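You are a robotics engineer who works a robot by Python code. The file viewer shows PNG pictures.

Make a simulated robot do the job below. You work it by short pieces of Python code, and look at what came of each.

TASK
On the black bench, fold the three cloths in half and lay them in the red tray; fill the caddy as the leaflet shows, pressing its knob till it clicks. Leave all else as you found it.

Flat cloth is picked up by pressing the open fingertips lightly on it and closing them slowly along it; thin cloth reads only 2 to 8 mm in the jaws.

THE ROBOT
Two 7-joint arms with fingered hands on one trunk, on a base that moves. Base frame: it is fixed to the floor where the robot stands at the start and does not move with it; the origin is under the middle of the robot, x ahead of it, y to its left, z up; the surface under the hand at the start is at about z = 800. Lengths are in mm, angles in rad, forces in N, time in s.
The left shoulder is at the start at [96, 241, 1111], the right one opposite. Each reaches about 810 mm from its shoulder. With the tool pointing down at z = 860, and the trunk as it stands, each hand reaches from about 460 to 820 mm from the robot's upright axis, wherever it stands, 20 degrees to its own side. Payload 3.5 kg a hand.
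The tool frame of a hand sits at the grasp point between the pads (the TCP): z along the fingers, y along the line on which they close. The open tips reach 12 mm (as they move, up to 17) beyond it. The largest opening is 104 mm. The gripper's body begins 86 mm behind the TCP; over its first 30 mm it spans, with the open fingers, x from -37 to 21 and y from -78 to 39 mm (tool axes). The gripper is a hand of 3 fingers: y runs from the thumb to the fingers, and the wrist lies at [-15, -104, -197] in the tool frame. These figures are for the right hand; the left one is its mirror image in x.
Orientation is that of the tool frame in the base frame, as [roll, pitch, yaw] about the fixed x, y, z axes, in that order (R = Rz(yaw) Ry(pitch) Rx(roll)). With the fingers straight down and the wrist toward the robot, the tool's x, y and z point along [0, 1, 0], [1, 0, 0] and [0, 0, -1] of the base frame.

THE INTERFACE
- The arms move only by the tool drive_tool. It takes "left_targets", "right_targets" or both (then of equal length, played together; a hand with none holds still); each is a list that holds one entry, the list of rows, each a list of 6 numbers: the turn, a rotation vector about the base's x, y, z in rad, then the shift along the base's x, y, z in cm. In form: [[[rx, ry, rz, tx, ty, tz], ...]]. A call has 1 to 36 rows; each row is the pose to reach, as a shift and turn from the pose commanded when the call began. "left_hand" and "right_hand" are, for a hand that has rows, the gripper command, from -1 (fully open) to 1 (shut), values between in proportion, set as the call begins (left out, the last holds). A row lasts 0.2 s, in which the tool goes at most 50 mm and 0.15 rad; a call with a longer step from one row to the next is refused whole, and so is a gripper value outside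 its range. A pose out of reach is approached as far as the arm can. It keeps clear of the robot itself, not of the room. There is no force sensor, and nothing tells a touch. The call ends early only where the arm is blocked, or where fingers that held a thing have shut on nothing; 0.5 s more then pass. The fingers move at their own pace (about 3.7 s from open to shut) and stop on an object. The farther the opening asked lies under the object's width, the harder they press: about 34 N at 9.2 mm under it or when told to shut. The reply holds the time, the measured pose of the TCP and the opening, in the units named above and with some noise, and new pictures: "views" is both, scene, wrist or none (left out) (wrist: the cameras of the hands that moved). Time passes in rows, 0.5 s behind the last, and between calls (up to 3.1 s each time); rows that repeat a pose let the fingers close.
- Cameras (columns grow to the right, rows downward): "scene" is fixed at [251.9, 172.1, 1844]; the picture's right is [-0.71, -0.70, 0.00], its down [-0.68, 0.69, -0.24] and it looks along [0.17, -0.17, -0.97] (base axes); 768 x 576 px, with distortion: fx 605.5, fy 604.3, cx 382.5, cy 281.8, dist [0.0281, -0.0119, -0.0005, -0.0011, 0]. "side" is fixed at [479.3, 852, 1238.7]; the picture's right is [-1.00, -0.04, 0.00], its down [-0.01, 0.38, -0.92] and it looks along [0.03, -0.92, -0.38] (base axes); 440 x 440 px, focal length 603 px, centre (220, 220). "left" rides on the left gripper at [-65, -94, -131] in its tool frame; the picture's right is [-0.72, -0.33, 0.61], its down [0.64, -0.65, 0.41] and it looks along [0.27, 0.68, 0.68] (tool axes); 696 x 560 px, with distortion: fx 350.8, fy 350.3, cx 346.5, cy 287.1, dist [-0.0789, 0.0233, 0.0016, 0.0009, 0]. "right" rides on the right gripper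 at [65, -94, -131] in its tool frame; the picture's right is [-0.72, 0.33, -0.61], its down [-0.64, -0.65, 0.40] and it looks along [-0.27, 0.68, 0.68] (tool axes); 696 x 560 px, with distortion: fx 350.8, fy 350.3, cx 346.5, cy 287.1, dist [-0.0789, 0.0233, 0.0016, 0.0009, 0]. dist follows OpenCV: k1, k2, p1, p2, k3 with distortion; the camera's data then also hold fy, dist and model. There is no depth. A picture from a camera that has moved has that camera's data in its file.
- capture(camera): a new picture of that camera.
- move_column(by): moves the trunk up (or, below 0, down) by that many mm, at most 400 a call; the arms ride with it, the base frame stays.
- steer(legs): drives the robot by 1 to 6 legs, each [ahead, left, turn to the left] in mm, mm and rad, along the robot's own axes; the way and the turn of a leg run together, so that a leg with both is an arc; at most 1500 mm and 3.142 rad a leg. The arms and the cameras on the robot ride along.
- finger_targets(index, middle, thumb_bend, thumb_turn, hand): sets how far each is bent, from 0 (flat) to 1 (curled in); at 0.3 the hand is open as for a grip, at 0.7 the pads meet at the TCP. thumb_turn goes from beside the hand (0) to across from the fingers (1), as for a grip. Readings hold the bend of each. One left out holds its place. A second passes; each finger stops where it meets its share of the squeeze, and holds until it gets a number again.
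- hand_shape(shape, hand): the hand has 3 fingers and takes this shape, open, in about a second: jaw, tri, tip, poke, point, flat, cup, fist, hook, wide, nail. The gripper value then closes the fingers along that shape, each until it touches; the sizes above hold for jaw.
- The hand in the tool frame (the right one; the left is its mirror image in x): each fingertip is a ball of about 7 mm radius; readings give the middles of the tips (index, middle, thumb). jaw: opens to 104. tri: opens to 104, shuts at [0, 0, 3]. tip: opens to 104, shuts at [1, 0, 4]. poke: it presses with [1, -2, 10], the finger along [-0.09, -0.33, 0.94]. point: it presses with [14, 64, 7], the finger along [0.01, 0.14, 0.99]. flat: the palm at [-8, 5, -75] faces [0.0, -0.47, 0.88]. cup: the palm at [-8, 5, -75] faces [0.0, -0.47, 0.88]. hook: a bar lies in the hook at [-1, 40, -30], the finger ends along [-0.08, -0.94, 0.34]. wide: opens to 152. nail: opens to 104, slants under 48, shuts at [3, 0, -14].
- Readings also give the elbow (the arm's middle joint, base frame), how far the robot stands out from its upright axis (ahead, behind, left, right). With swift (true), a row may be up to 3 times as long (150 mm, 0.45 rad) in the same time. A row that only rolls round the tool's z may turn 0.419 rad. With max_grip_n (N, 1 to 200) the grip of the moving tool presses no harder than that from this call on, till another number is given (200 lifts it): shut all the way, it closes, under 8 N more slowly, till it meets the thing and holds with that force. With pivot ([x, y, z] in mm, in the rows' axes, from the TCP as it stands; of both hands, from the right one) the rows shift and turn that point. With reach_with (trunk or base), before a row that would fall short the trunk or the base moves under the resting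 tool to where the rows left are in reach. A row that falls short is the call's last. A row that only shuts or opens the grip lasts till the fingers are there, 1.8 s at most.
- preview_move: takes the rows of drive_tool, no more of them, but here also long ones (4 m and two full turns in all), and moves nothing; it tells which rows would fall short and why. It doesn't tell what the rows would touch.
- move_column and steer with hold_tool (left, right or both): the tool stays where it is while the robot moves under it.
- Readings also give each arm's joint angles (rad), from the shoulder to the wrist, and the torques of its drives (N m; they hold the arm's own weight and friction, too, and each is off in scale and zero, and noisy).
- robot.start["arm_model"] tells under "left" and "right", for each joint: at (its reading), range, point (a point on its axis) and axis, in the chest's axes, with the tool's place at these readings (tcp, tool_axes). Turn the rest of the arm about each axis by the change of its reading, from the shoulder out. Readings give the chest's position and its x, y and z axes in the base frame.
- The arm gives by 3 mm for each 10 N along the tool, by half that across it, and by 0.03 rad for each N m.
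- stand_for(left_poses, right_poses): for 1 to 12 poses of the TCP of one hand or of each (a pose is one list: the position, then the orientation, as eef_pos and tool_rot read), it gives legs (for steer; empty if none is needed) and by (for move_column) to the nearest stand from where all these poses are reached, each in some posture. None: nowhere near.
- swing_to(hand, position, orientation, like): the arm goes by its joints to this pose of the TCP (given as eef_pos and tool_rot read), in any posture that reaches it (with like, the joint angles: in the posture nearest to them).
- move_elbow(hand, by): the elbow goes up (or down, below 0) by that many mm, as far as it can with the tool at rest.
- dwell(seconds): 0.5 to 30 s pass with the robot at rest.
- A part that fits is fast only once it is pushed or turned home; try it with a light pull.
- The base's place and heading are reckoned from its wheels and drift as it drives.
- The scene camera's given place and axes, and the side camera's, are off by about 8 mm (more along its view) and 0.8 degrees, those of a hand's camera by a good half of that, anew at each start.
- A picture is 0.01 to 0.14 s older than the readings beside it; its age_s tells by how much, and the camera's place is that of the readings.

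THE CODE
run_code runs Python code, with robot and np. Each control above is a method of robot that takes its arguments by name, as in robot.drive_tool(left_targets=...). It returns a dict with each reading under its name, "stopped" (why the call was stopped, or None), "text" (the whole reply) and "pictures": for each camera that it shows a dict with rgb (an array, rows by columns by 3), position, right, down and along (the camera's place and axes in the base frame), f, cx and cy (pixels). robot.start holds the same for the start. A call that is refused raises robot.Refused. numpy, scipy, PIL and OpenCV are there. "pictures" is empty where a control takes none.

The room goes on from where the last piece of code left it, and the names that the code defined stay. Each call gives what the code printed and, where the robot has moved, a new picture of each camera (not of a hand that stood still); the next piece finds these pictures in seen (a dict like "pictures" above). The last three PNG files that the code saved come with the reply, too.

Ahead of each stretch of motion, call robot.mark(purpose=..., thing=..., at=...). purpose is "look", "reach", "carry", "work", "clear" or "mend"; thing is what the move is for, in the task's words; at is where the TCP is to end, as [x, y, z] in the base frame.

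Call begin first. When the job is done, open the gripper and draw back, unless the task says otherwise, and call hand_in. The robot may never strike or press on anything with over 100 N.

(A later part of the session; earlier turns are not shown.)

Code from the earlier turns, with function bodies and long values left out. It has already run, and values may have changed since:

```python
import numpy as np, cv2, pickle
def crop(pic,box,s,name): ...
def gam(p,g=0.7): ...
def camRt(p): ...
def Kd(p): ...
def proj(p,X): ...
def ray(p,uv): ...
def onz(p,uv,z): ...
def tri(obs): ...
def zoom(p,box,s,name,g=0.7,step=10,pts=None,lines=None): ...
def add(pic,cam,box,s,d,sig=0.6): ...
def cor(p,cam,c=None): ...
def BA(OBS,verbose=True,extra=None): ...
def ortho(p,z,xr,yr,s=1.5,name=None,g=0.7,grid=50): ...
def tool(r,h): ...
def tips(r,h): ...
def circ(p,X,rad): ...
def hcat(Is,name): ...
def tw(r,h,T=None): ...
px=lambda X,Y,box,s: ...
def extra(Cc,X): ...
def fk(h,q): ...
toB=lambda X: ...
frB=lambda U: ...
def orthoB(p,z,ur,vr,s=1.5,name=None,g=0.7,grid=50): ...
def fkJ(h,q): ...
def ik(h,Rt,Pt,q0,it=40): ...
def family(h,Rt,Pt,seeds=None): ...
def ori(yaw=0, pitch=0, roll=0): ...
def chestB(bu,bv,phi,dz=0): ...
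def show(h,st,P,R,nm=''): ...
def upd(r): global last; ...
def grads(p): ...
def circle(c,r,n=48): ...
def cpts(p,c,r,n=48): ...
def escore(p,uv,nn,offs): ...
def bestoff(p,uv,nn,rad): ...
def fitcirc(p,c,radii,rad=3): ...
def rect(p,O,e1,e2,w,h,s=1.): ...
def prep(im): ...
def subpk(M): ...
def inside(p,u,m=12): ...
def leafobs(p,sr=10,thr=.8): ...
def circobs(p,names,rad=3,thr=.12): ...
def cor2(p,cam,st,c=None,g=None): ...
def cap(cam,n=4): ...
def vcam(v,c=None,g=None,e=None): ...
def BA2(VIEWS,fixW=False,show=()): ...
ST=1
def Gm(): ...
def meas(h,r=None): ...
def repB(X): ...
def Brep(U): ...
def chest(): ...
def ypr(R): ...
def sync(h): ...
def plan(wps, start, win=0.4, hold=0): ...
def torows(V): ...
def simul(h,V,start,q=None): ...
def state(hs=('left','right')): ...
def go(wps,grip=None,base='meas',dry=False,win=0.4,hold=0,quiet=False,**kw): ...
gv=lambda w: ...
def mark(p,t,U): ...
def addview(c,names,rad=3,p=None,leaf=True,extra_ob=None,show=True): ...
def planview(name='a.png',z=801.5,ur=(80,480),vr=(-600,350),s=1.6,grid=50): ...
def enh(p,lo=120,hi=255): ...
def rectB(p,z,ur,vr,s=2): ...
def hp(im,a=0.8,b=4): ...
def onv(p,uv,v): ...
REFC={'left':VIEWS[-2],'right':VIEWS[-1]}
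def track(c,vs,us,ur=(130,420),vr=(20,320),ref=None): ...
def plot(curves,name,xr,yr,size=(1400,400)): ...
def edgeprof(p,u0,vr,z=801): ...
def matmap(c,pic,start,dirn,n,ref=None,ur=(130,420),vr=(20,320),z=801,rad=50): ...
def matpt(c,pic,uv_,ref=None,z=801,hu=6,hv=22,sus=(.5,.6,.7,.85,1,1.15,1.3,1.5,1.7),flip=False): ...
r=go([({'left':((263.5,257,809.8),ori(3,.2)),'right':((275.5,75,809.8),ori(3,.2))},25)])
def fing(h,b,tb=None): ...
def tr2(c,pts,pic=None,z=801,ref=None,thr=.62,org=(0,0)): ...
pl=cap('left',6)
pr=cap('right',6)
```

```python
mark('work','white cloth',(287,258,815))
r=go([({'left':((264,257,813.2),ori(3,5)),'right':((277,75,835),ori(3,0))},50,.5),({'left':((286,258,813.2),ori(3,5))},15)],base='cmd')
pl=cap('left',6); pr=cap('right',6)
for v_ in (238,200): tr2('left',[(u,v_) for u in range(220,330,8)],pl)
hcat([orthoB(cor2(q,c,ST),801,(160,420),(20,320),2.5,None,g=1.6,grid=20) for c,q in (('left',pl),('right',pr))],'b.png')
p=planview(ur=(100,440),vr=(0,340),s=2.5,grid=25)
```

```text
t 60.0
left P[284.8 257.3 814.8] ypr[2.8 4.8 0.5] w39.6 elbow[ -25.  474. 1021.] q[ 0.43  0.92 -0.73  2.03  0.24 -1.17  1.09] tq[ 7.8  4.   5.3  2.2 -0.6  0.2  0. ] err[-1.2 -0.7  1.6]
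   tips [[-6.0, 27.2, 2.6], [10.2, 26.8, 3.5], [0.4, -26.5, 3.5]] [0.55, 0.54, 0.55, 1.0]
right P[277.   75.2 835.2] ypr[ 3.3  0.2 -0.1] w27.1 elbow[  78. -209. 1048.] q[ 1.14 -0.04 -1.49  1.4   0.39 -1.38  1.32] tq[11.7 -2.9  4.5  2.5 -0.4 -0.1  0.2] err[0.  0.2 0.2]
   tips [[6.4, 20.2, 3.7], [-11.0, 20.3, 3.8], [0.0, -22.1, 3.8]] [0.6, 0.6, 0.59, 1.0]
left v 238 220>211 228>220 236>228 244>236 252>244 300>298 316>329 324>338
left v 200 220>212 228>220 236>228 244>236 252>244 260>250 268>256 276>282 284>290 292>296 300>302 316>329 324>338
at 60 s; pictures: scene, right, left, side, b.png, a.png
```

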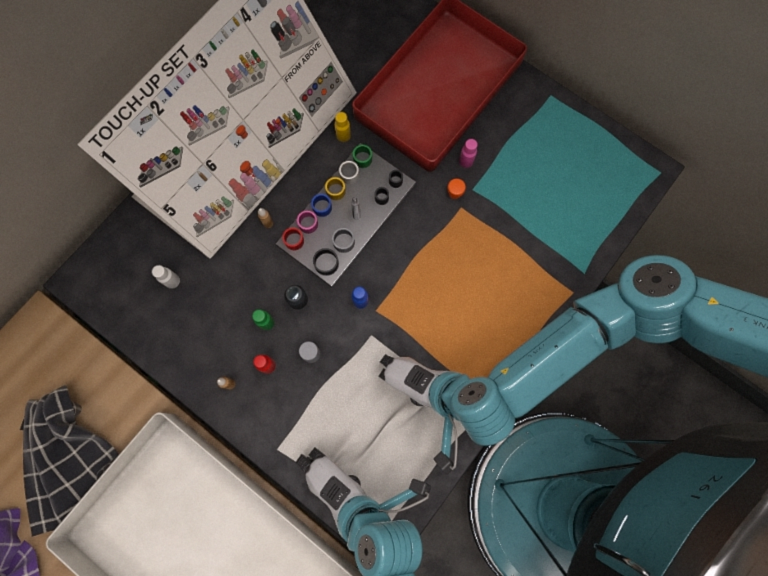

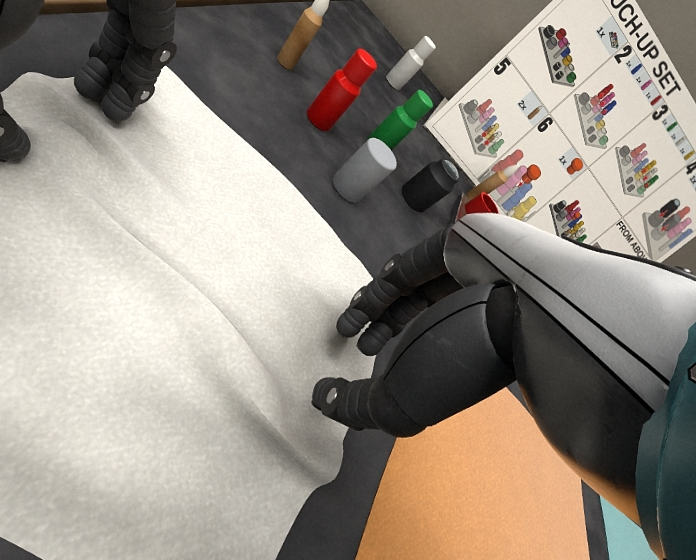

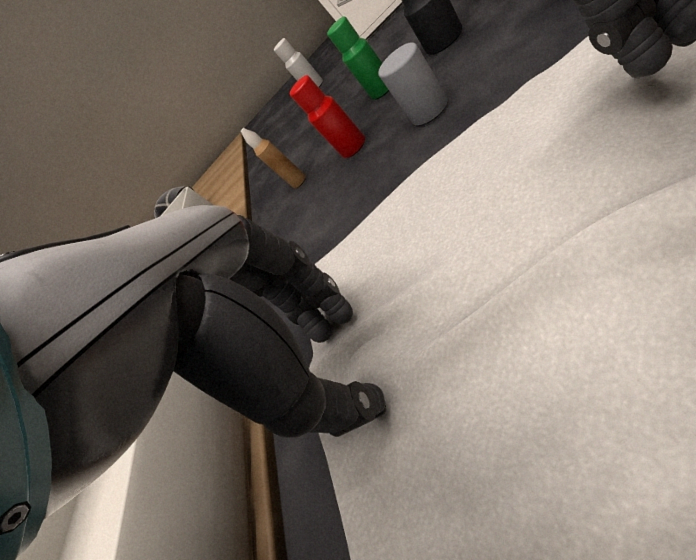

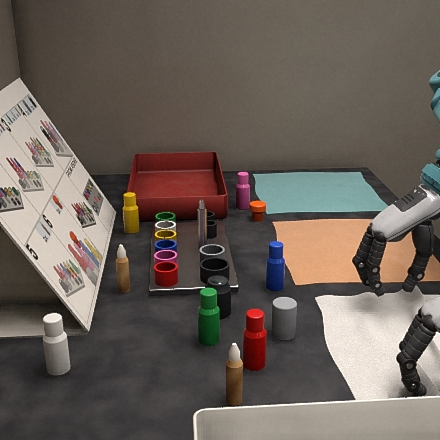

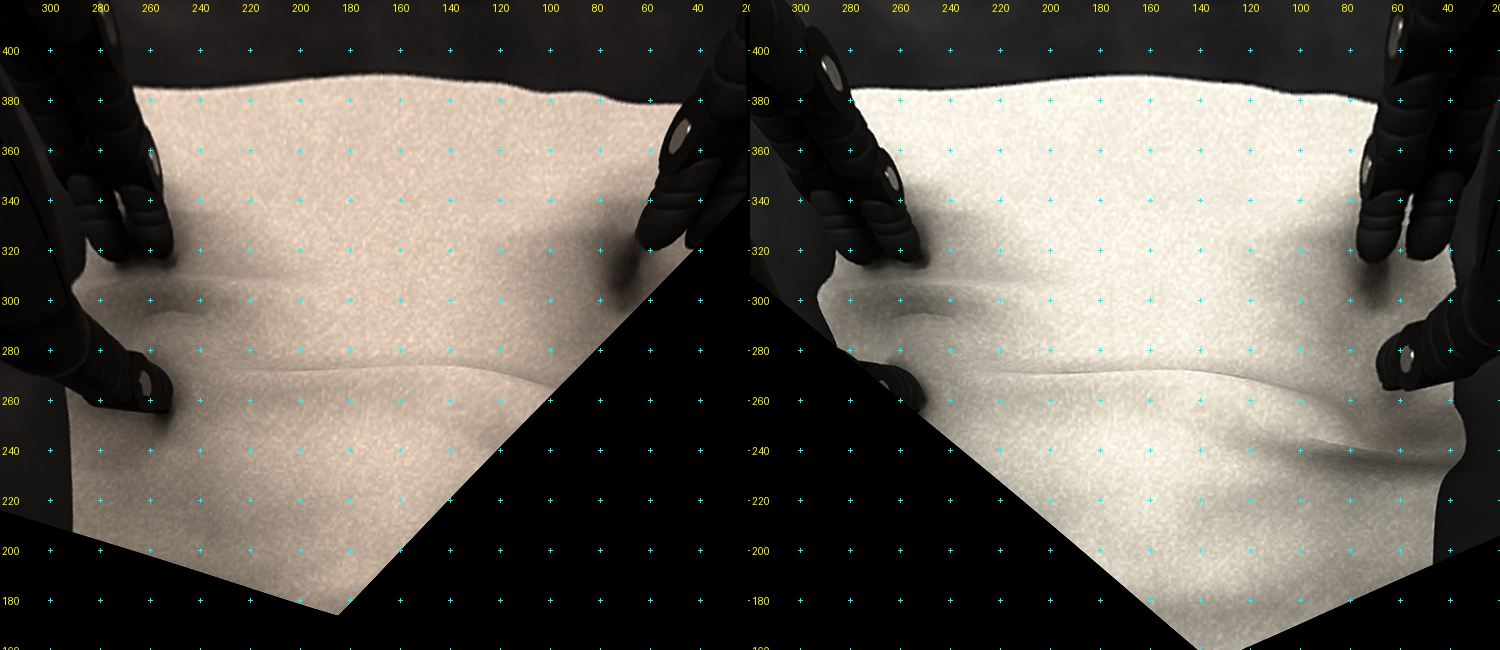

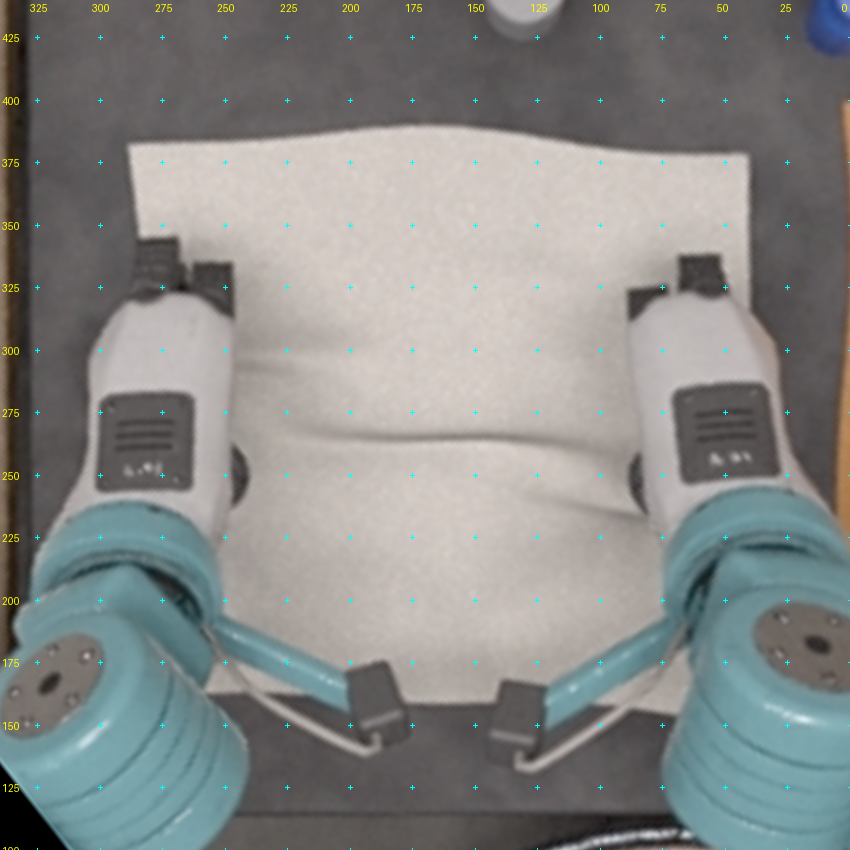

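```python
def section(pl,pr,v_,ms,refc='left',ref=None,org=(0,0),hu=5,hv=16,win=45,cur=None):
    ur,vr=(110+org[0],430+org[0]),(10+org[1],330+org[1])
    I0=hp(rectB(vcam(ref or REFC[refc]),801,ur,vr),.8,2.5); qs=[cor2(pl,'left',ST),cor2(pr,'right',ST)]
    Is=[hp(rectB(q,801,ur,vr),.8,2.5) for q in qs]; out=[]
    for m in ms:
        j=(ur[1]-m)*2; i=(vr[1]-v_)*2; ob=[]; ss=[]
        for q,I1 in zip(qs,Is):
            best=(0,)
            for su in (.65,.8,1,1.2,1.5,1.9):
                for sh in (-.9,-.6,-.3,0,.3,.6,.9):
                    for ro in (-.12,0,.12):
                        M=np.array([[.97,sh,i-hv*.97-hu*sh],[ro,su,j-hu*su-hv*ro]],np.float32)
                        T=cv2.warpAffine(I0,M,(2*hv+1,2*hu+1),flags=cv2.INTER_LINEAR|cv2.WARP_INVERSE_MAP)
                        lo=max(0,int(i)-hv-40); jo=max(0,int(j)-hu-2*win)
                        Mx=cv2.matchTemplate(I1[jo:int(j)+hu+2*win,lo:int(i)+40+hv],T,cv2.TM_CCOEFF_NORMED); o,s=subpk(Mx)
                        if s>best[0]: best=(s,ur[1]-(o[1]+jo+hu)/2,vr[1]-(o[0]+lo+hv)/2)
            ob.append((q,proj(q,frB([best[1],best[2],801]))[0])); ss.append(best[0])
        X,e=tri(ob)
        if min(ss)>.55 and np.abs(e).max()<1.5: out.append((m,*np.round(toB(X),1)))
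    return np.array(out)
for v_ in (228,180):
    o=section(pl,pr,v_,range(226,345,4),win=30); print(v_,' '.join('%d:%.1f/%.1f'%(a[0],a[1]-a[0],a[3]-801) for a in o))
o=section(pl,pr,110,range(206,320,4),refc='right',win=30); print(110,' '.join('%d:%.1f/%.1f'%(a[0],a[1]-a[0],a[3]-801) for a in o))
```

```text
228 294:-5.0/5.0 298:-6.3/7.3 302:-8.1/9.6 306:-9.4/10.7 326:-13.7/1.2 330:-13.4/-0.3 334:-13.7/-0.3 338:-13.5/-0.8 342:-13.6/-0.6
180 226:7.3/-0.4 230:7.3/-0.3 234:7.2/0.0 238:7.2/0.5 242:6.9/2.2 246:6.6/4.3 250:6.2/7.3 254:5.2/10.8 286:-10.9/1.9 290:-10.5/1.8 294:-10.3/2.2 298:-10.5/2.8 302:-10.2/2.4 306:-10.3/2.2 310:-11.0/2.6 314:-11.4/2.1 318:-11.5/1.0 322:-12.1/0.9 326:-12.5/0.8 330:-12.6/0.8 334:-12.8/1.0 338:-12.5/0.9 342:-12.8/1.2
110 286:-10.9/0.3 290:-10.6/0.7 294:-10.5/1.3 298:-10.4/2.2 302:-10.8/3.3 306:-11.1/3.7 310:-11.6/3.6 314:-11.2/2.1 318:-12.0/2.0
at 60 s; pictures: none, as the robot has not moved
```

```python
mark('mend','white cloth',(250,258,815))
r=go([({'right':((208,75,826),ori(3,0))},100),({'right':((206,75,810.8),ori(3,0))},35),({'left':((248,256,813.2),ori(3,5)),'right':((168,75,810.8),ori(3,0))},30)],base='cmd')
p=planview(ur=(100,440),vr=(0,340),s=2.5,grid=25)
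```

```text
t 63.5
left P[249.4 255.6 814.9] ypr[2.8 5.  0.5] w39.4 elbow[ -45.  485. 1024.] q[ 0.33  0.97 -0.72  2.15  0.18 -1.2   1.16] tq[ 3.8  3.9  3.   3.3  0.4 -0.1  0. ] err[ 1.4 -0.4  1.7]
   tips [[-6.0, 27.2, 2.6], [10.2, 26.8, 3.5], [0.4, -26.5, 3.5]] [0.55, 0.54, 0.54, 1.0]
right P[169.9  76.1 812.9] ypr[ 3.3  0.6 -0.1] w27.4 elbow[  51. -225. 1009.] q[ 1.    0.02 -1.61  1.74  0.22 -1.61  1.51] tq[ 7.1 -2.4  3.1  3.   0.4 -0.4  0.1] err[1.9 1.1 2.1]
   tips [[6.0, 21.5, 3.6], [-10.9, 21.0, 4.2], [0.5, -21.1, 3.1]] [0.59, 0.59, 0.59, 1.0]
at 63 s; pictures: scene, right, left, side, a.png
```

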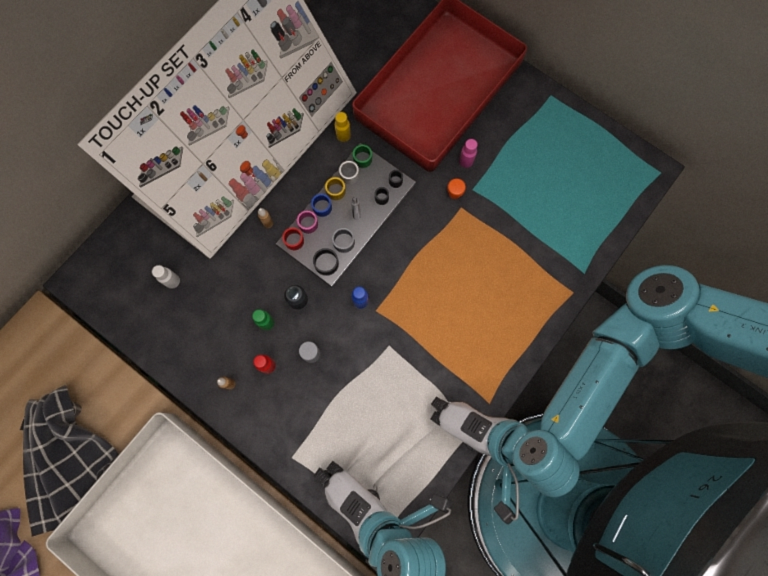

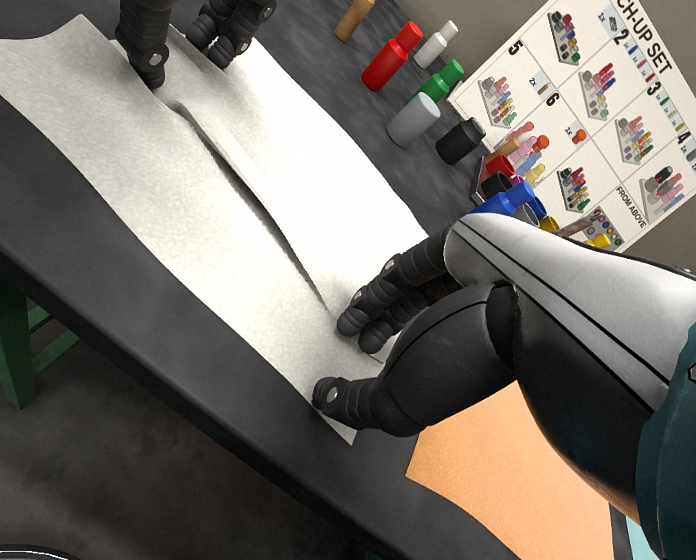

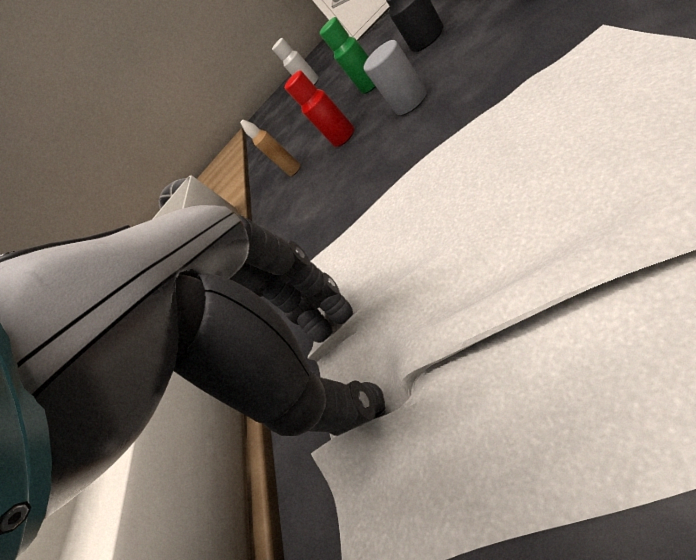

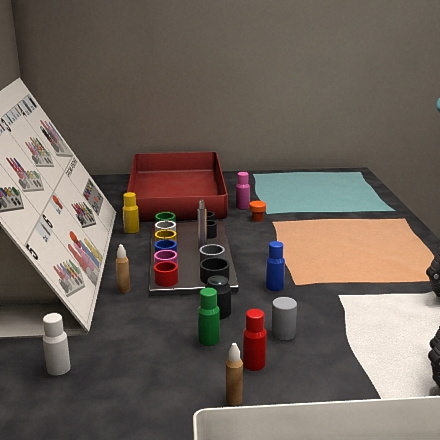

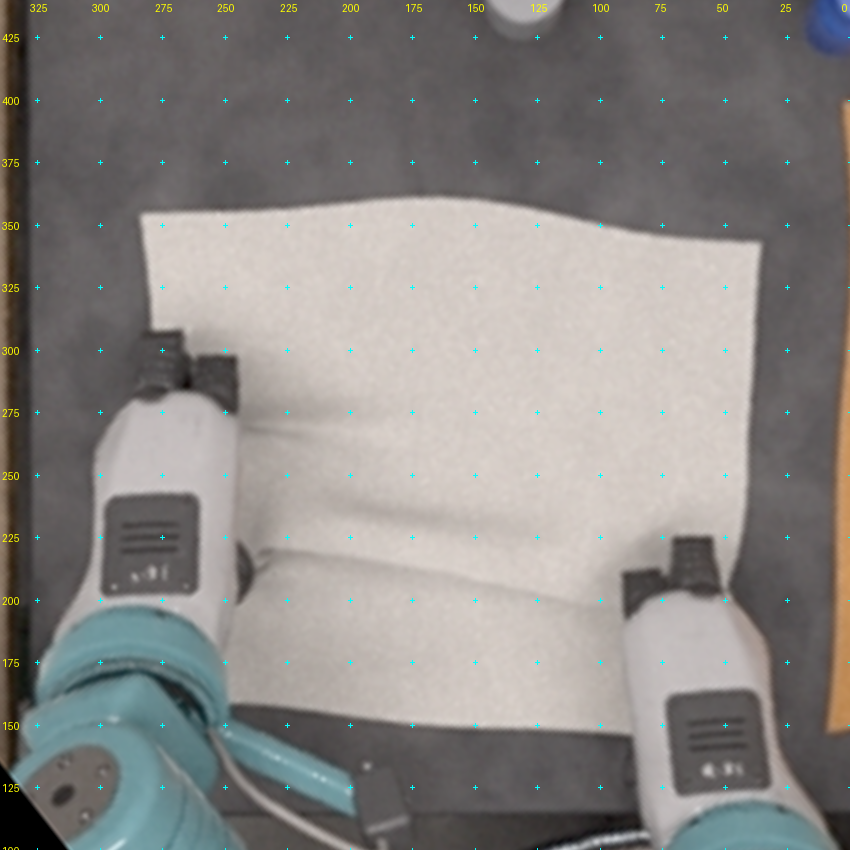

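```python
mark('mend','white cloth',(372,254,812))
r=go([({'left':((249,256,835),ori(3,4)),'right':((170,76,835),ori(3,0))},60),({'left':((314,254,835),ori(0,0)),'right':((308,70,835),ori(0,0))},150),({'left':((314,254,822),ori(0,0)),'right':((308,70,822),ori(0,0))},50),({'left':((314,254,811),ori(0,0)),'right':((308,70,811),ori(0,0))},30),({'left':((314,254,811),ori(0,0))},30,.3),({'left':((372,256,811),ori(0,0)),'right':((368,72,811),ori(0,0))},30)],base='cmd')
p=planview(ur=(100,440),vr=(0,340),s=2.5,grid=25)
```

```text
t 68.8
left P[371.4 255.4 812.4] ypr[ 0.2 -0.1  0.4] w41.2 elbow[  37.  429. 1019.] q[ 0.71  0.74 -0.77  1.61  0.48 -1.11  0.78] tq[10.5  2.8  5.6  2.6 -0.4  0.5  0.2] err[-0.6 -0.6  1.4]
   tips [[-5.3, 27.4, 4.2], [10.2, 26.8, 3.5], [0.5, -30.1, 2.8]] [0.54, 0.55, 0.54, 1.0]
right P[367.3  72.9 812.5] ypr[ 0.5 -0.1 -0.1] w29.4 elbow[  81. -145. 1074.] q[ 1.22 -0.26 -1.47  0.75  0.5  -1.04  1.13] tq[12.6 -1.4  2.8  0.8 -0.4  0.1  0.2] err[-0.7  0.9  1.5]
   tips [[6.3, 19.0, 3.7], [-10.8, 20.2, 4.0], [0.2, -25.1, 2.9]] [0.61, 0.61, 0.58, 1.0]
at 69 s; pictures: scene, right, left, side, a.png
```

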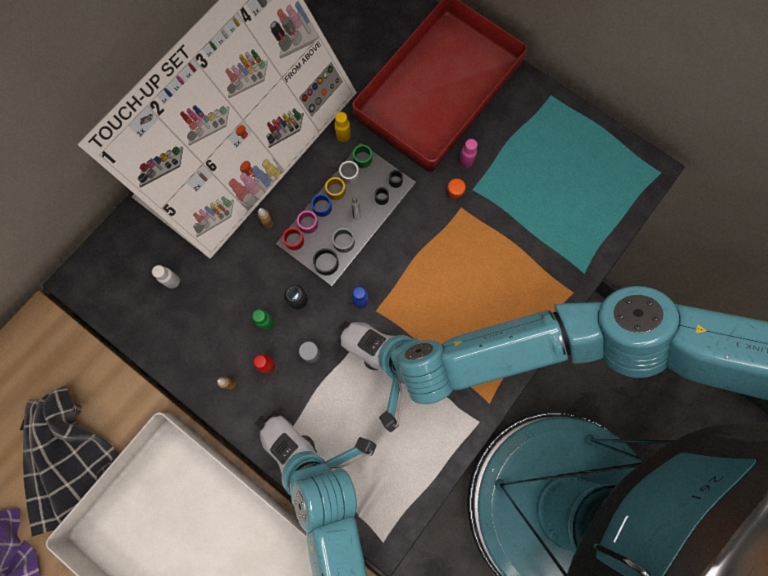

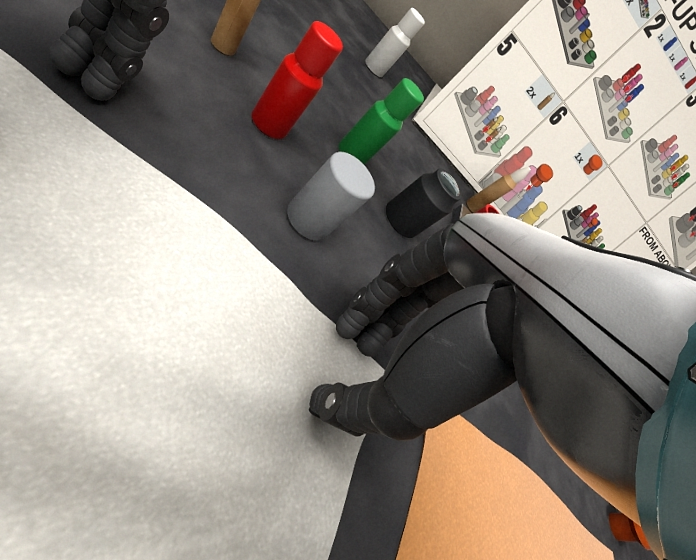

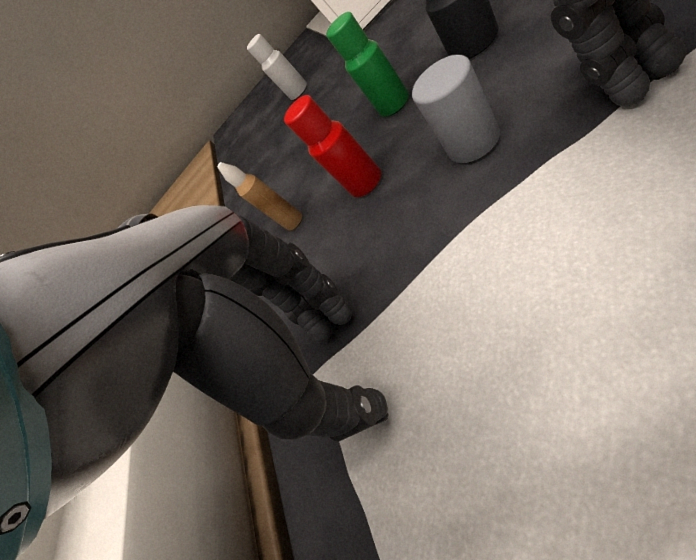

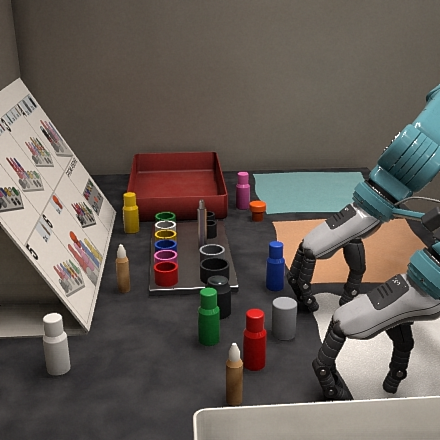

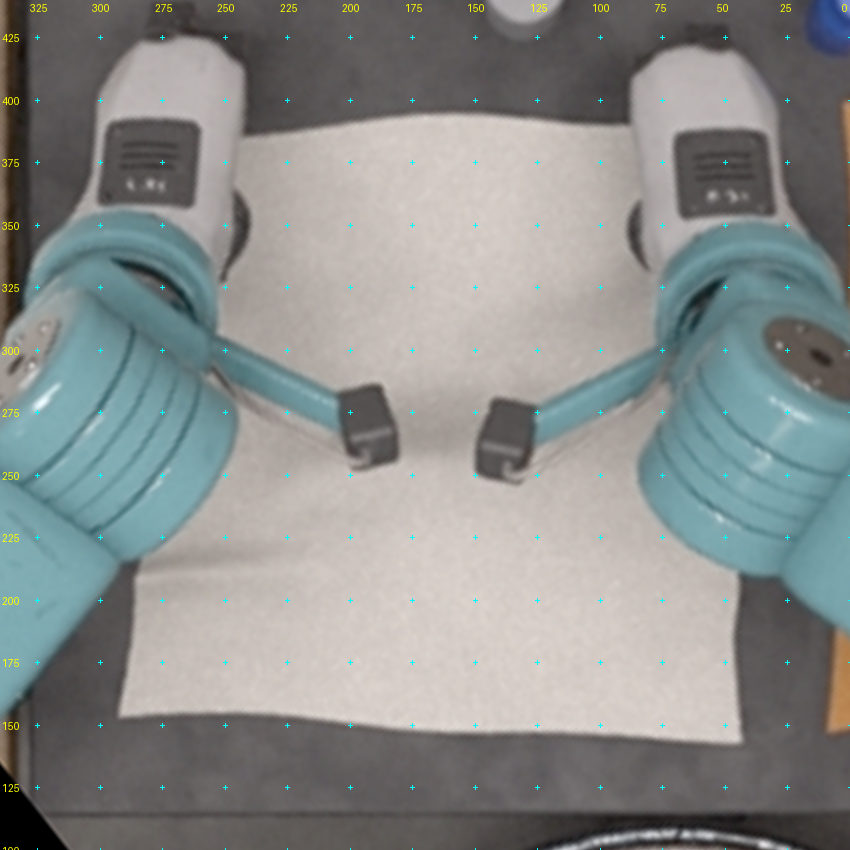

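```python
mark('reach','white cloth',(262,258,812))
r=go([({'left':((371,256,832),ori(0,0)),'right':((367,72,832),ori(0,0))},70)],base='cmd',quiet=True)
r=go([({'left':((262,257,832),ori(0,0)),'right':((267.5,74,832),ori(0,0))},120),({'left':((262,257,820),ori(0,0)),'right':((267.5,74,820),ori(0,0))},50),({'left':((262,257,810.8),ori(0,0)),'right':((267.5,74,810.8),ori(0,0))},25)],grip={'left':gv(49),'right':gv(49)})
pl=cap('left',6); pr=cap('right',6)
tr2('left',[(u,232) for u in range(210,330,15)],pl); tr2('right',[(u,100) for u in range(210,330,15)],pr)
hcat([orthoB(cor2(q,c,ST),801,(160,420),(20,320),2.5,None,g=1.6,grid=20) for c,q in (('left',pl),('right',pr))],'b.png')
```

```text
t 72.2
left P[261.8 257.3 812.5] ypr[-0.3 -0.  -0.1] w47.9 elbow[ -28.  481. 1027.] q[ 0.42  0.95 -0.72  2.07  0.35 -1.2   1.02] tq[ 5.8  4.2  4.9  2.8 -0.2  0.4  0.1] err[-0.2  0.3  1.7]
   tips [[-5.9, 31.4, 3.8], [10.9, 30.6, 3.6], [0.1, -32.2, 3.0]] [0.51, 0.51, 0.52, 1.0]
right P[267.5  74.5 812.3] ypr[-0.1  0.1  0.2] w48.3 elbow[  75. -203. 1043.] q[ 1.13 -0.06 -1.56  1.37  0.37 -1.38  1.42] tq[ 9.4 -2.7  3.5  1.5 -0.1 -0.   0.2] err[0.  0.5 1.5]
   tips [[5.6, 31.7, 3.2], [-11.3, 31.2, 4.5], [0.4, -32.9, 3.5]] [0.51, 0.51, 0.52, 1.0]
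left v 232 210>208 225>227 270>276 285>292 300>307 315>322
right v 100 210>212 225>228 240>242 255>258 270>272 285>286 300>299 315>316
at 72 s; pictures: scene, right, left, side, b.png
```

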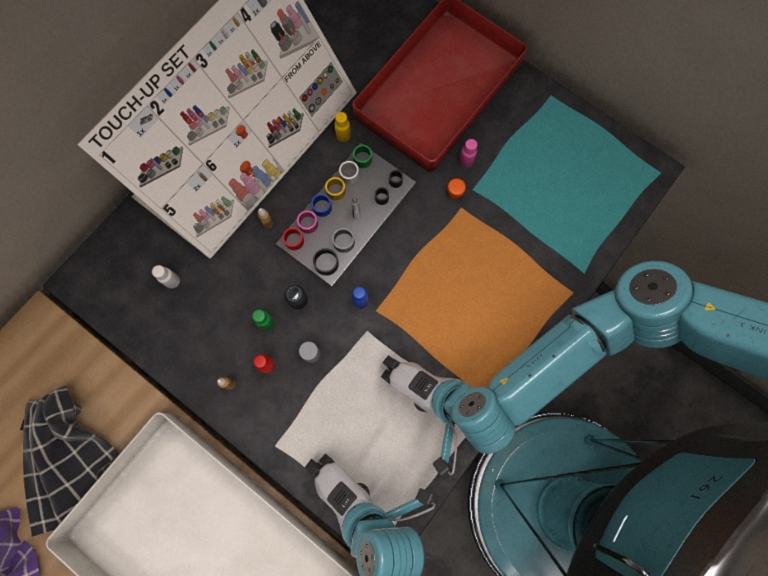

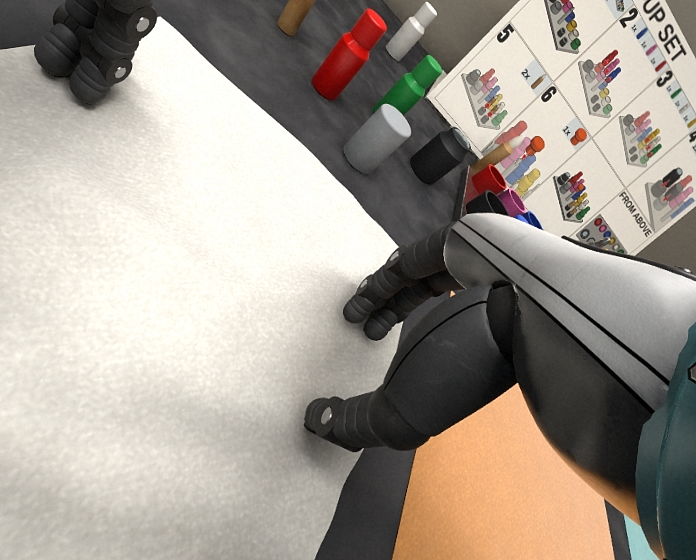

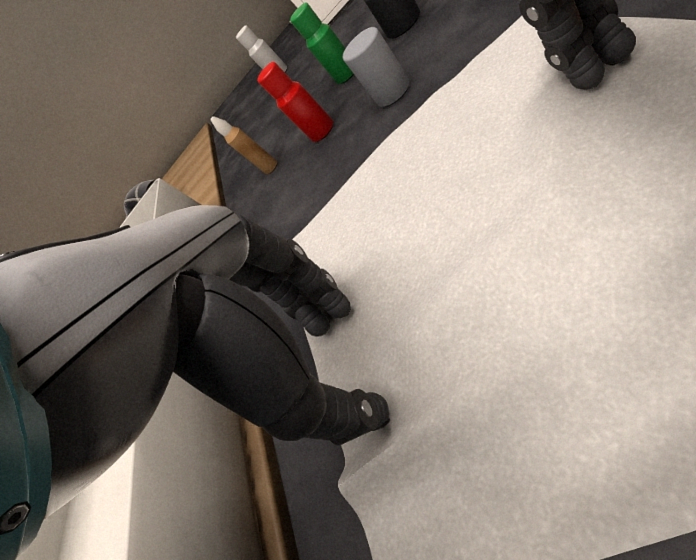

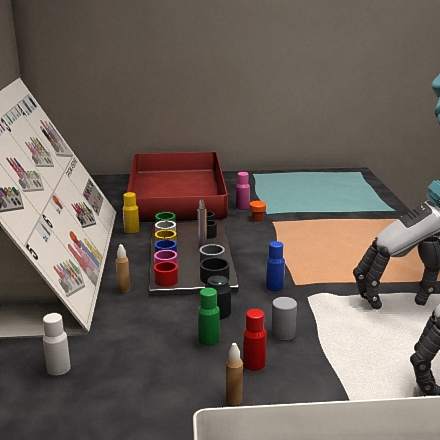

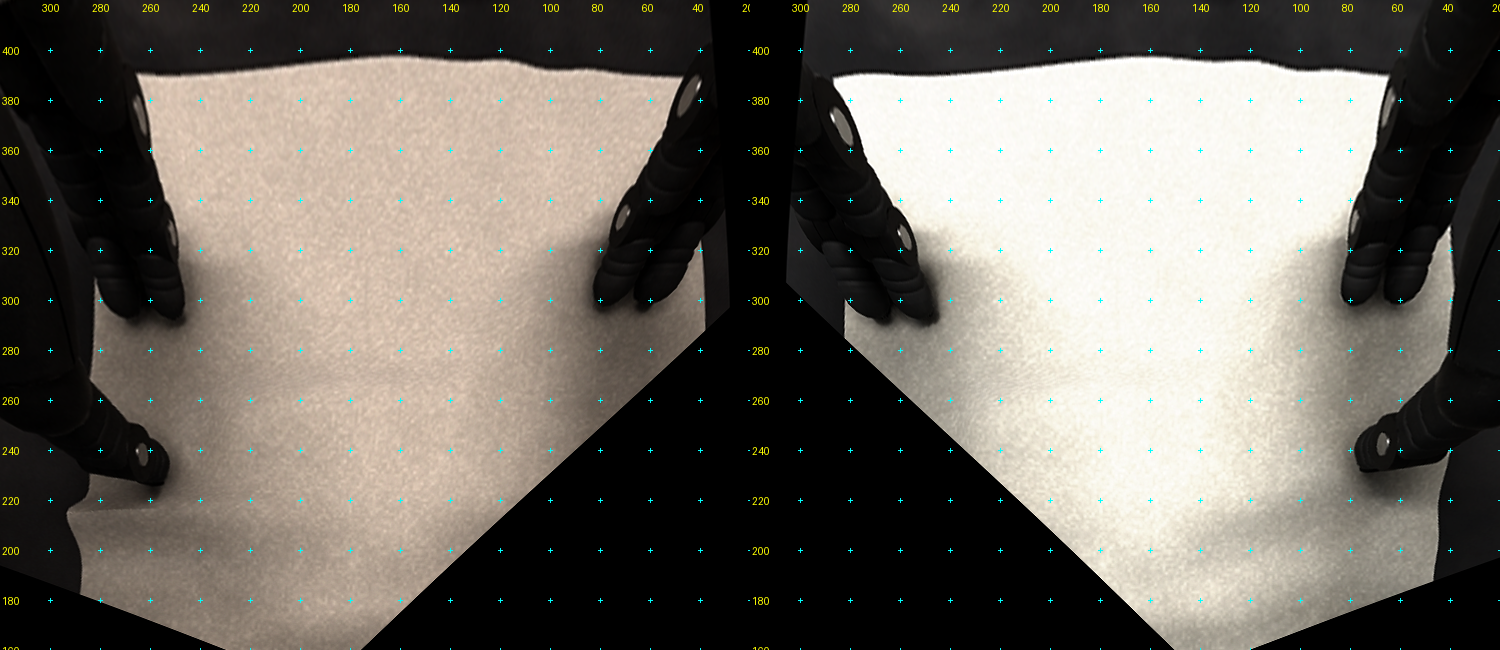

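```python
mark('work','white cloth',(262,257,812))
r=go([({'left':((262,257,810.8),ori(0,0)),'right':((267.5,74,810.8),ori(0,0))},30,0.2)],base='cmd',grip={'left':gv(20),'right':gv(20)},win=0.01)
pl=cap('left',6); pr=cap('right',6)
tr2('left',[(u,228) for u in range(220,320,10)],pl); tr2('right',[(u,104) for u in range(220,320,10)],pr)
hcat([orthoB(cor2(q,c,ST),801,(160,420),(20,320),2.5,None,g=1.6,grid=20) for c,q in (('left',pl),('right',pr))],'b.png')
p=planview(ur=(100,440),vr=(0,340),s=2.5,grid=25)
```

```text
t 74.5
left P[261.9 257.  811.9] ypr[-0.4  0.1 -0.1] w9.6 elbow[ -29.  481. 1027.] q[ 0.42  0.95 -0.72  2.06  0.34 -1.2   1.02] tq[5.9 3.4 3.9 2.9 0.2 0.1 0.1] err[-0.1  0.   1.1]
   tips [[-5.0, 9.0, 3.1], [10.2, 11.6, 3.3], [-0.6, -9.8, 2.4]] [0.7, 0.67, 0.66, 1.0]
right P[267.3  74.9 811.9] ypr[-0.1 -0.   0.2] w7.9 elbow[  75. -203. 1043.] q[ 1.13 -0.06 -1.56  1.37  0.37 -1.38  1.42] tq[10.4 -2.8  3.7  2.1 -0.  -0.4  0.1] err[-0.2  0.9  1.1]
   tips [[5.6, 8.4, 3.0], [-11.2, 8.8, 4.4], [0.2, -11.2, 2.0]] [0.7, 0.69, 0.66, 1.0]
left v 228 220>195 230>204 250>236 260>246 270>254 280>298 290>308 300>320 310>330
right v 104 220>196 230>206 250>234 260>244 270>251 290>317 300>327 310>337
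at 74 s; pictures: scene, right, left, side, b.png, a.png
```

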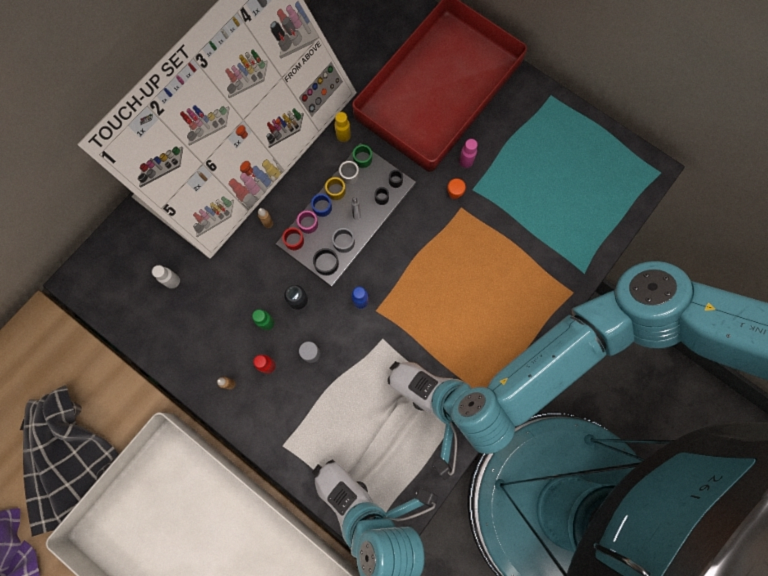

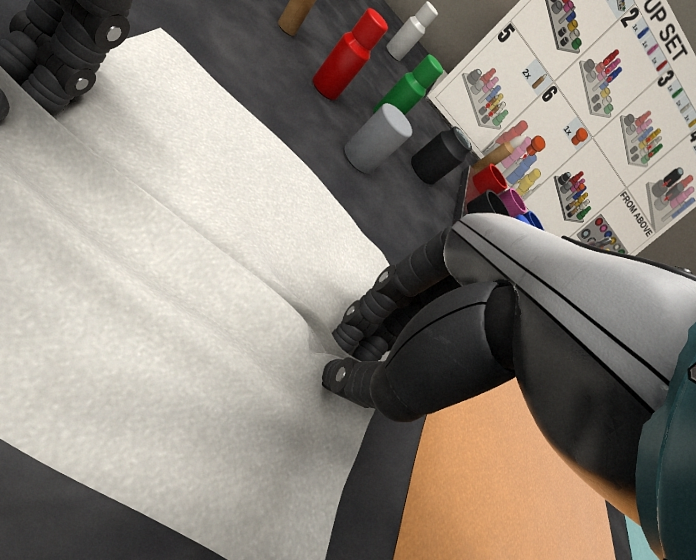

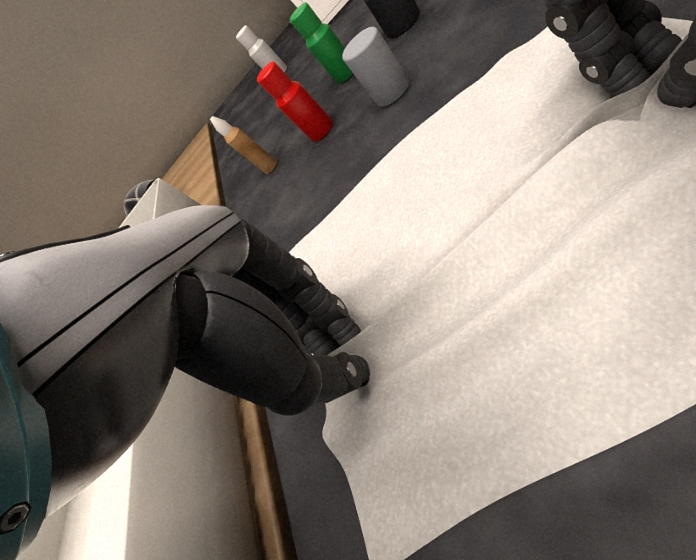

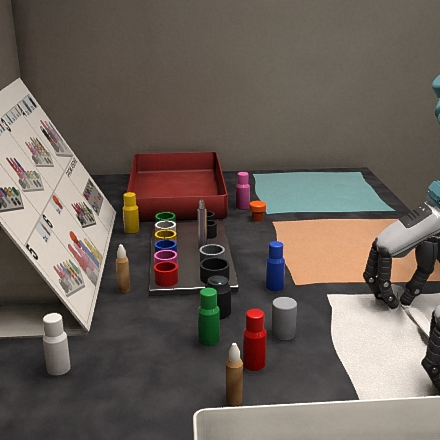

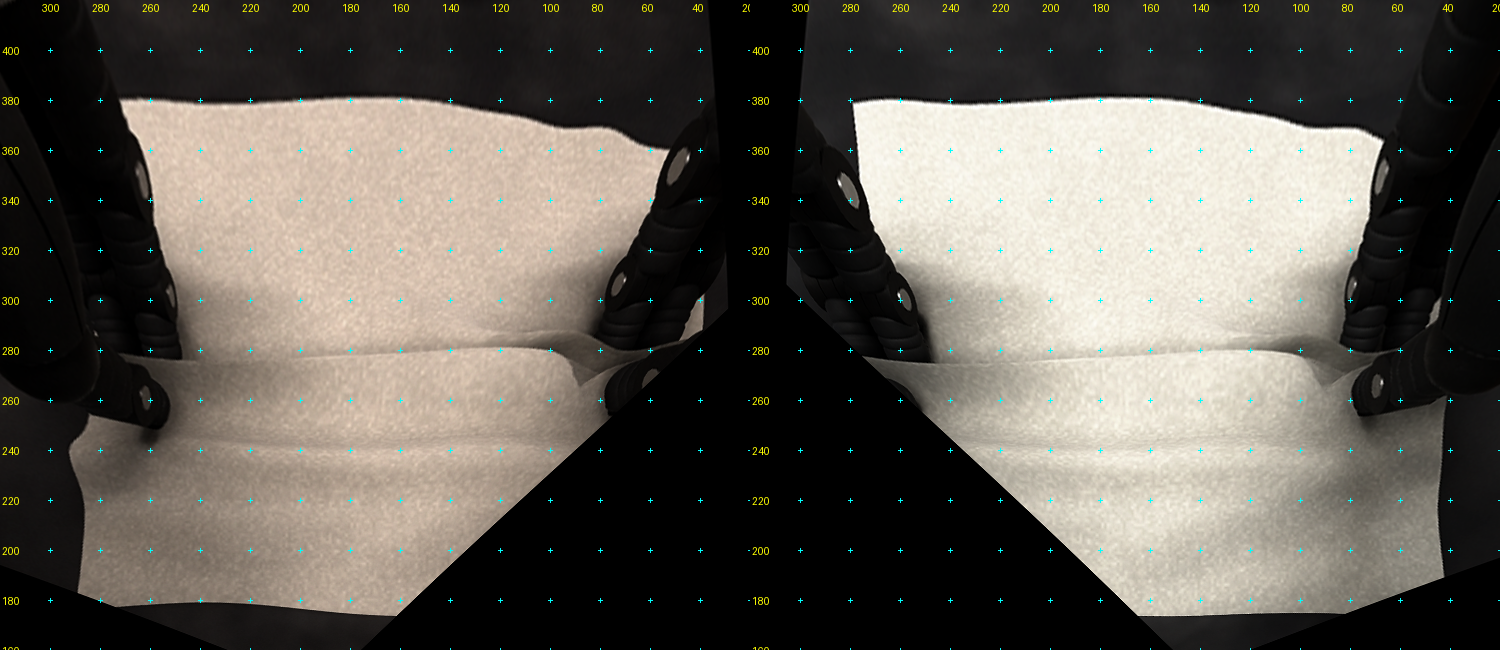

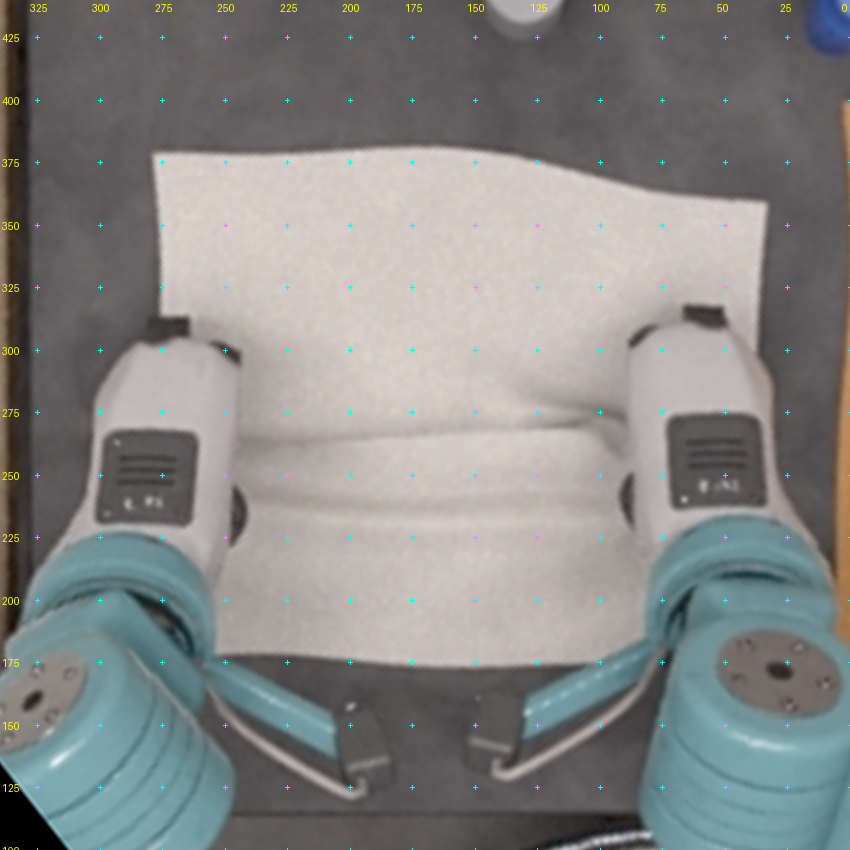

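```python
mark('work','white cloth',(262,257,812))
fing('left',.72); fing('right',.72); state()
mark('work','white cloth',(265,257,880))
r=go([({'left':((264,257,880),ori(0,0)),'right':((266,75,880),ori(0,0))},60)])
zoom(cap('side'),(290,170,440,410),4,'b.png',g=1,step=0)
```

```text
left P[261.5 256.5 812.1] ypr[-0.3 -0.  -0. ] w0.0 elbow[ -28.  481. 1027.] q[ 0.42  0.95 -0.72  2.06  0.35 -1.2   1.02] tq[ 5.9  4.7  4.5  2.4 -0.1  0.   0. ] err[-0.5 -0.5  1.3]
   tips [[-5.8, 6.7, 3.3], [11.1, 5.3, 1.7], [0.1, -6.3, 2.2]] [0.7, 0.71, 0.71, 1.0]
right P[266.4  74.8 812.4] ypr[-0.1 -0.1  0.2] w1.5 elbow[  75. -203. 1043.] q[ 1.13 -0.06 -1.56  1.37  0.37 -1.38  1.42] tq[10.2 -1.9  3.6  1.2 -0.3 -0.2  0.1] err[-1.1  0.8  1.6]
   tips [[6.3, 6.2, 2.7], [-9.7, 5.6, 2.2], [0.9, -9.7, 3.6]] [0.71, 0.71, 0.69, 1.0]
t 78.8
left P[263.4 257.4 878.1] ypr[ 0.1 -0.1 -0. ] w0.0 elbow[ -13.  491. 1051.] q[ 0.53  1.01 -0.67  2.19  0.5  -1.36  1.01] tq[ 8.6  4.4  6.5  2.9 -0.4  0.3  0.1] err[-0.6  0.4 -1.9]
   tips [[-5.8, 6.7, 3.3], [11.4, 4.8, 0.6], [0.1, -7.5, 2.2]] [0.71, 0.71, 0.71, 1.0]
right P[267.3  74.9 879.3] ypr[-0.1  0.4 -0.1] w1.2 elbow[  91. -212. 1071.] q[ 1.23 -0.04 -1.49  1.51  0.46 -1.52  1.4 ] tq[11.2 -2.   4.3  2.  -0.4 -0.1  0.2] err[ 1.3 -0.1 -0.7]
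   tips [[6.3, 6.2, 2.7], [-10.2, 4.7, 2.0], [0.6, -9.2, 3.4]] [0.71, 0.71, 0.69, 1.0]
at 79 s; pictures: scene, right, left, side, b.png
```

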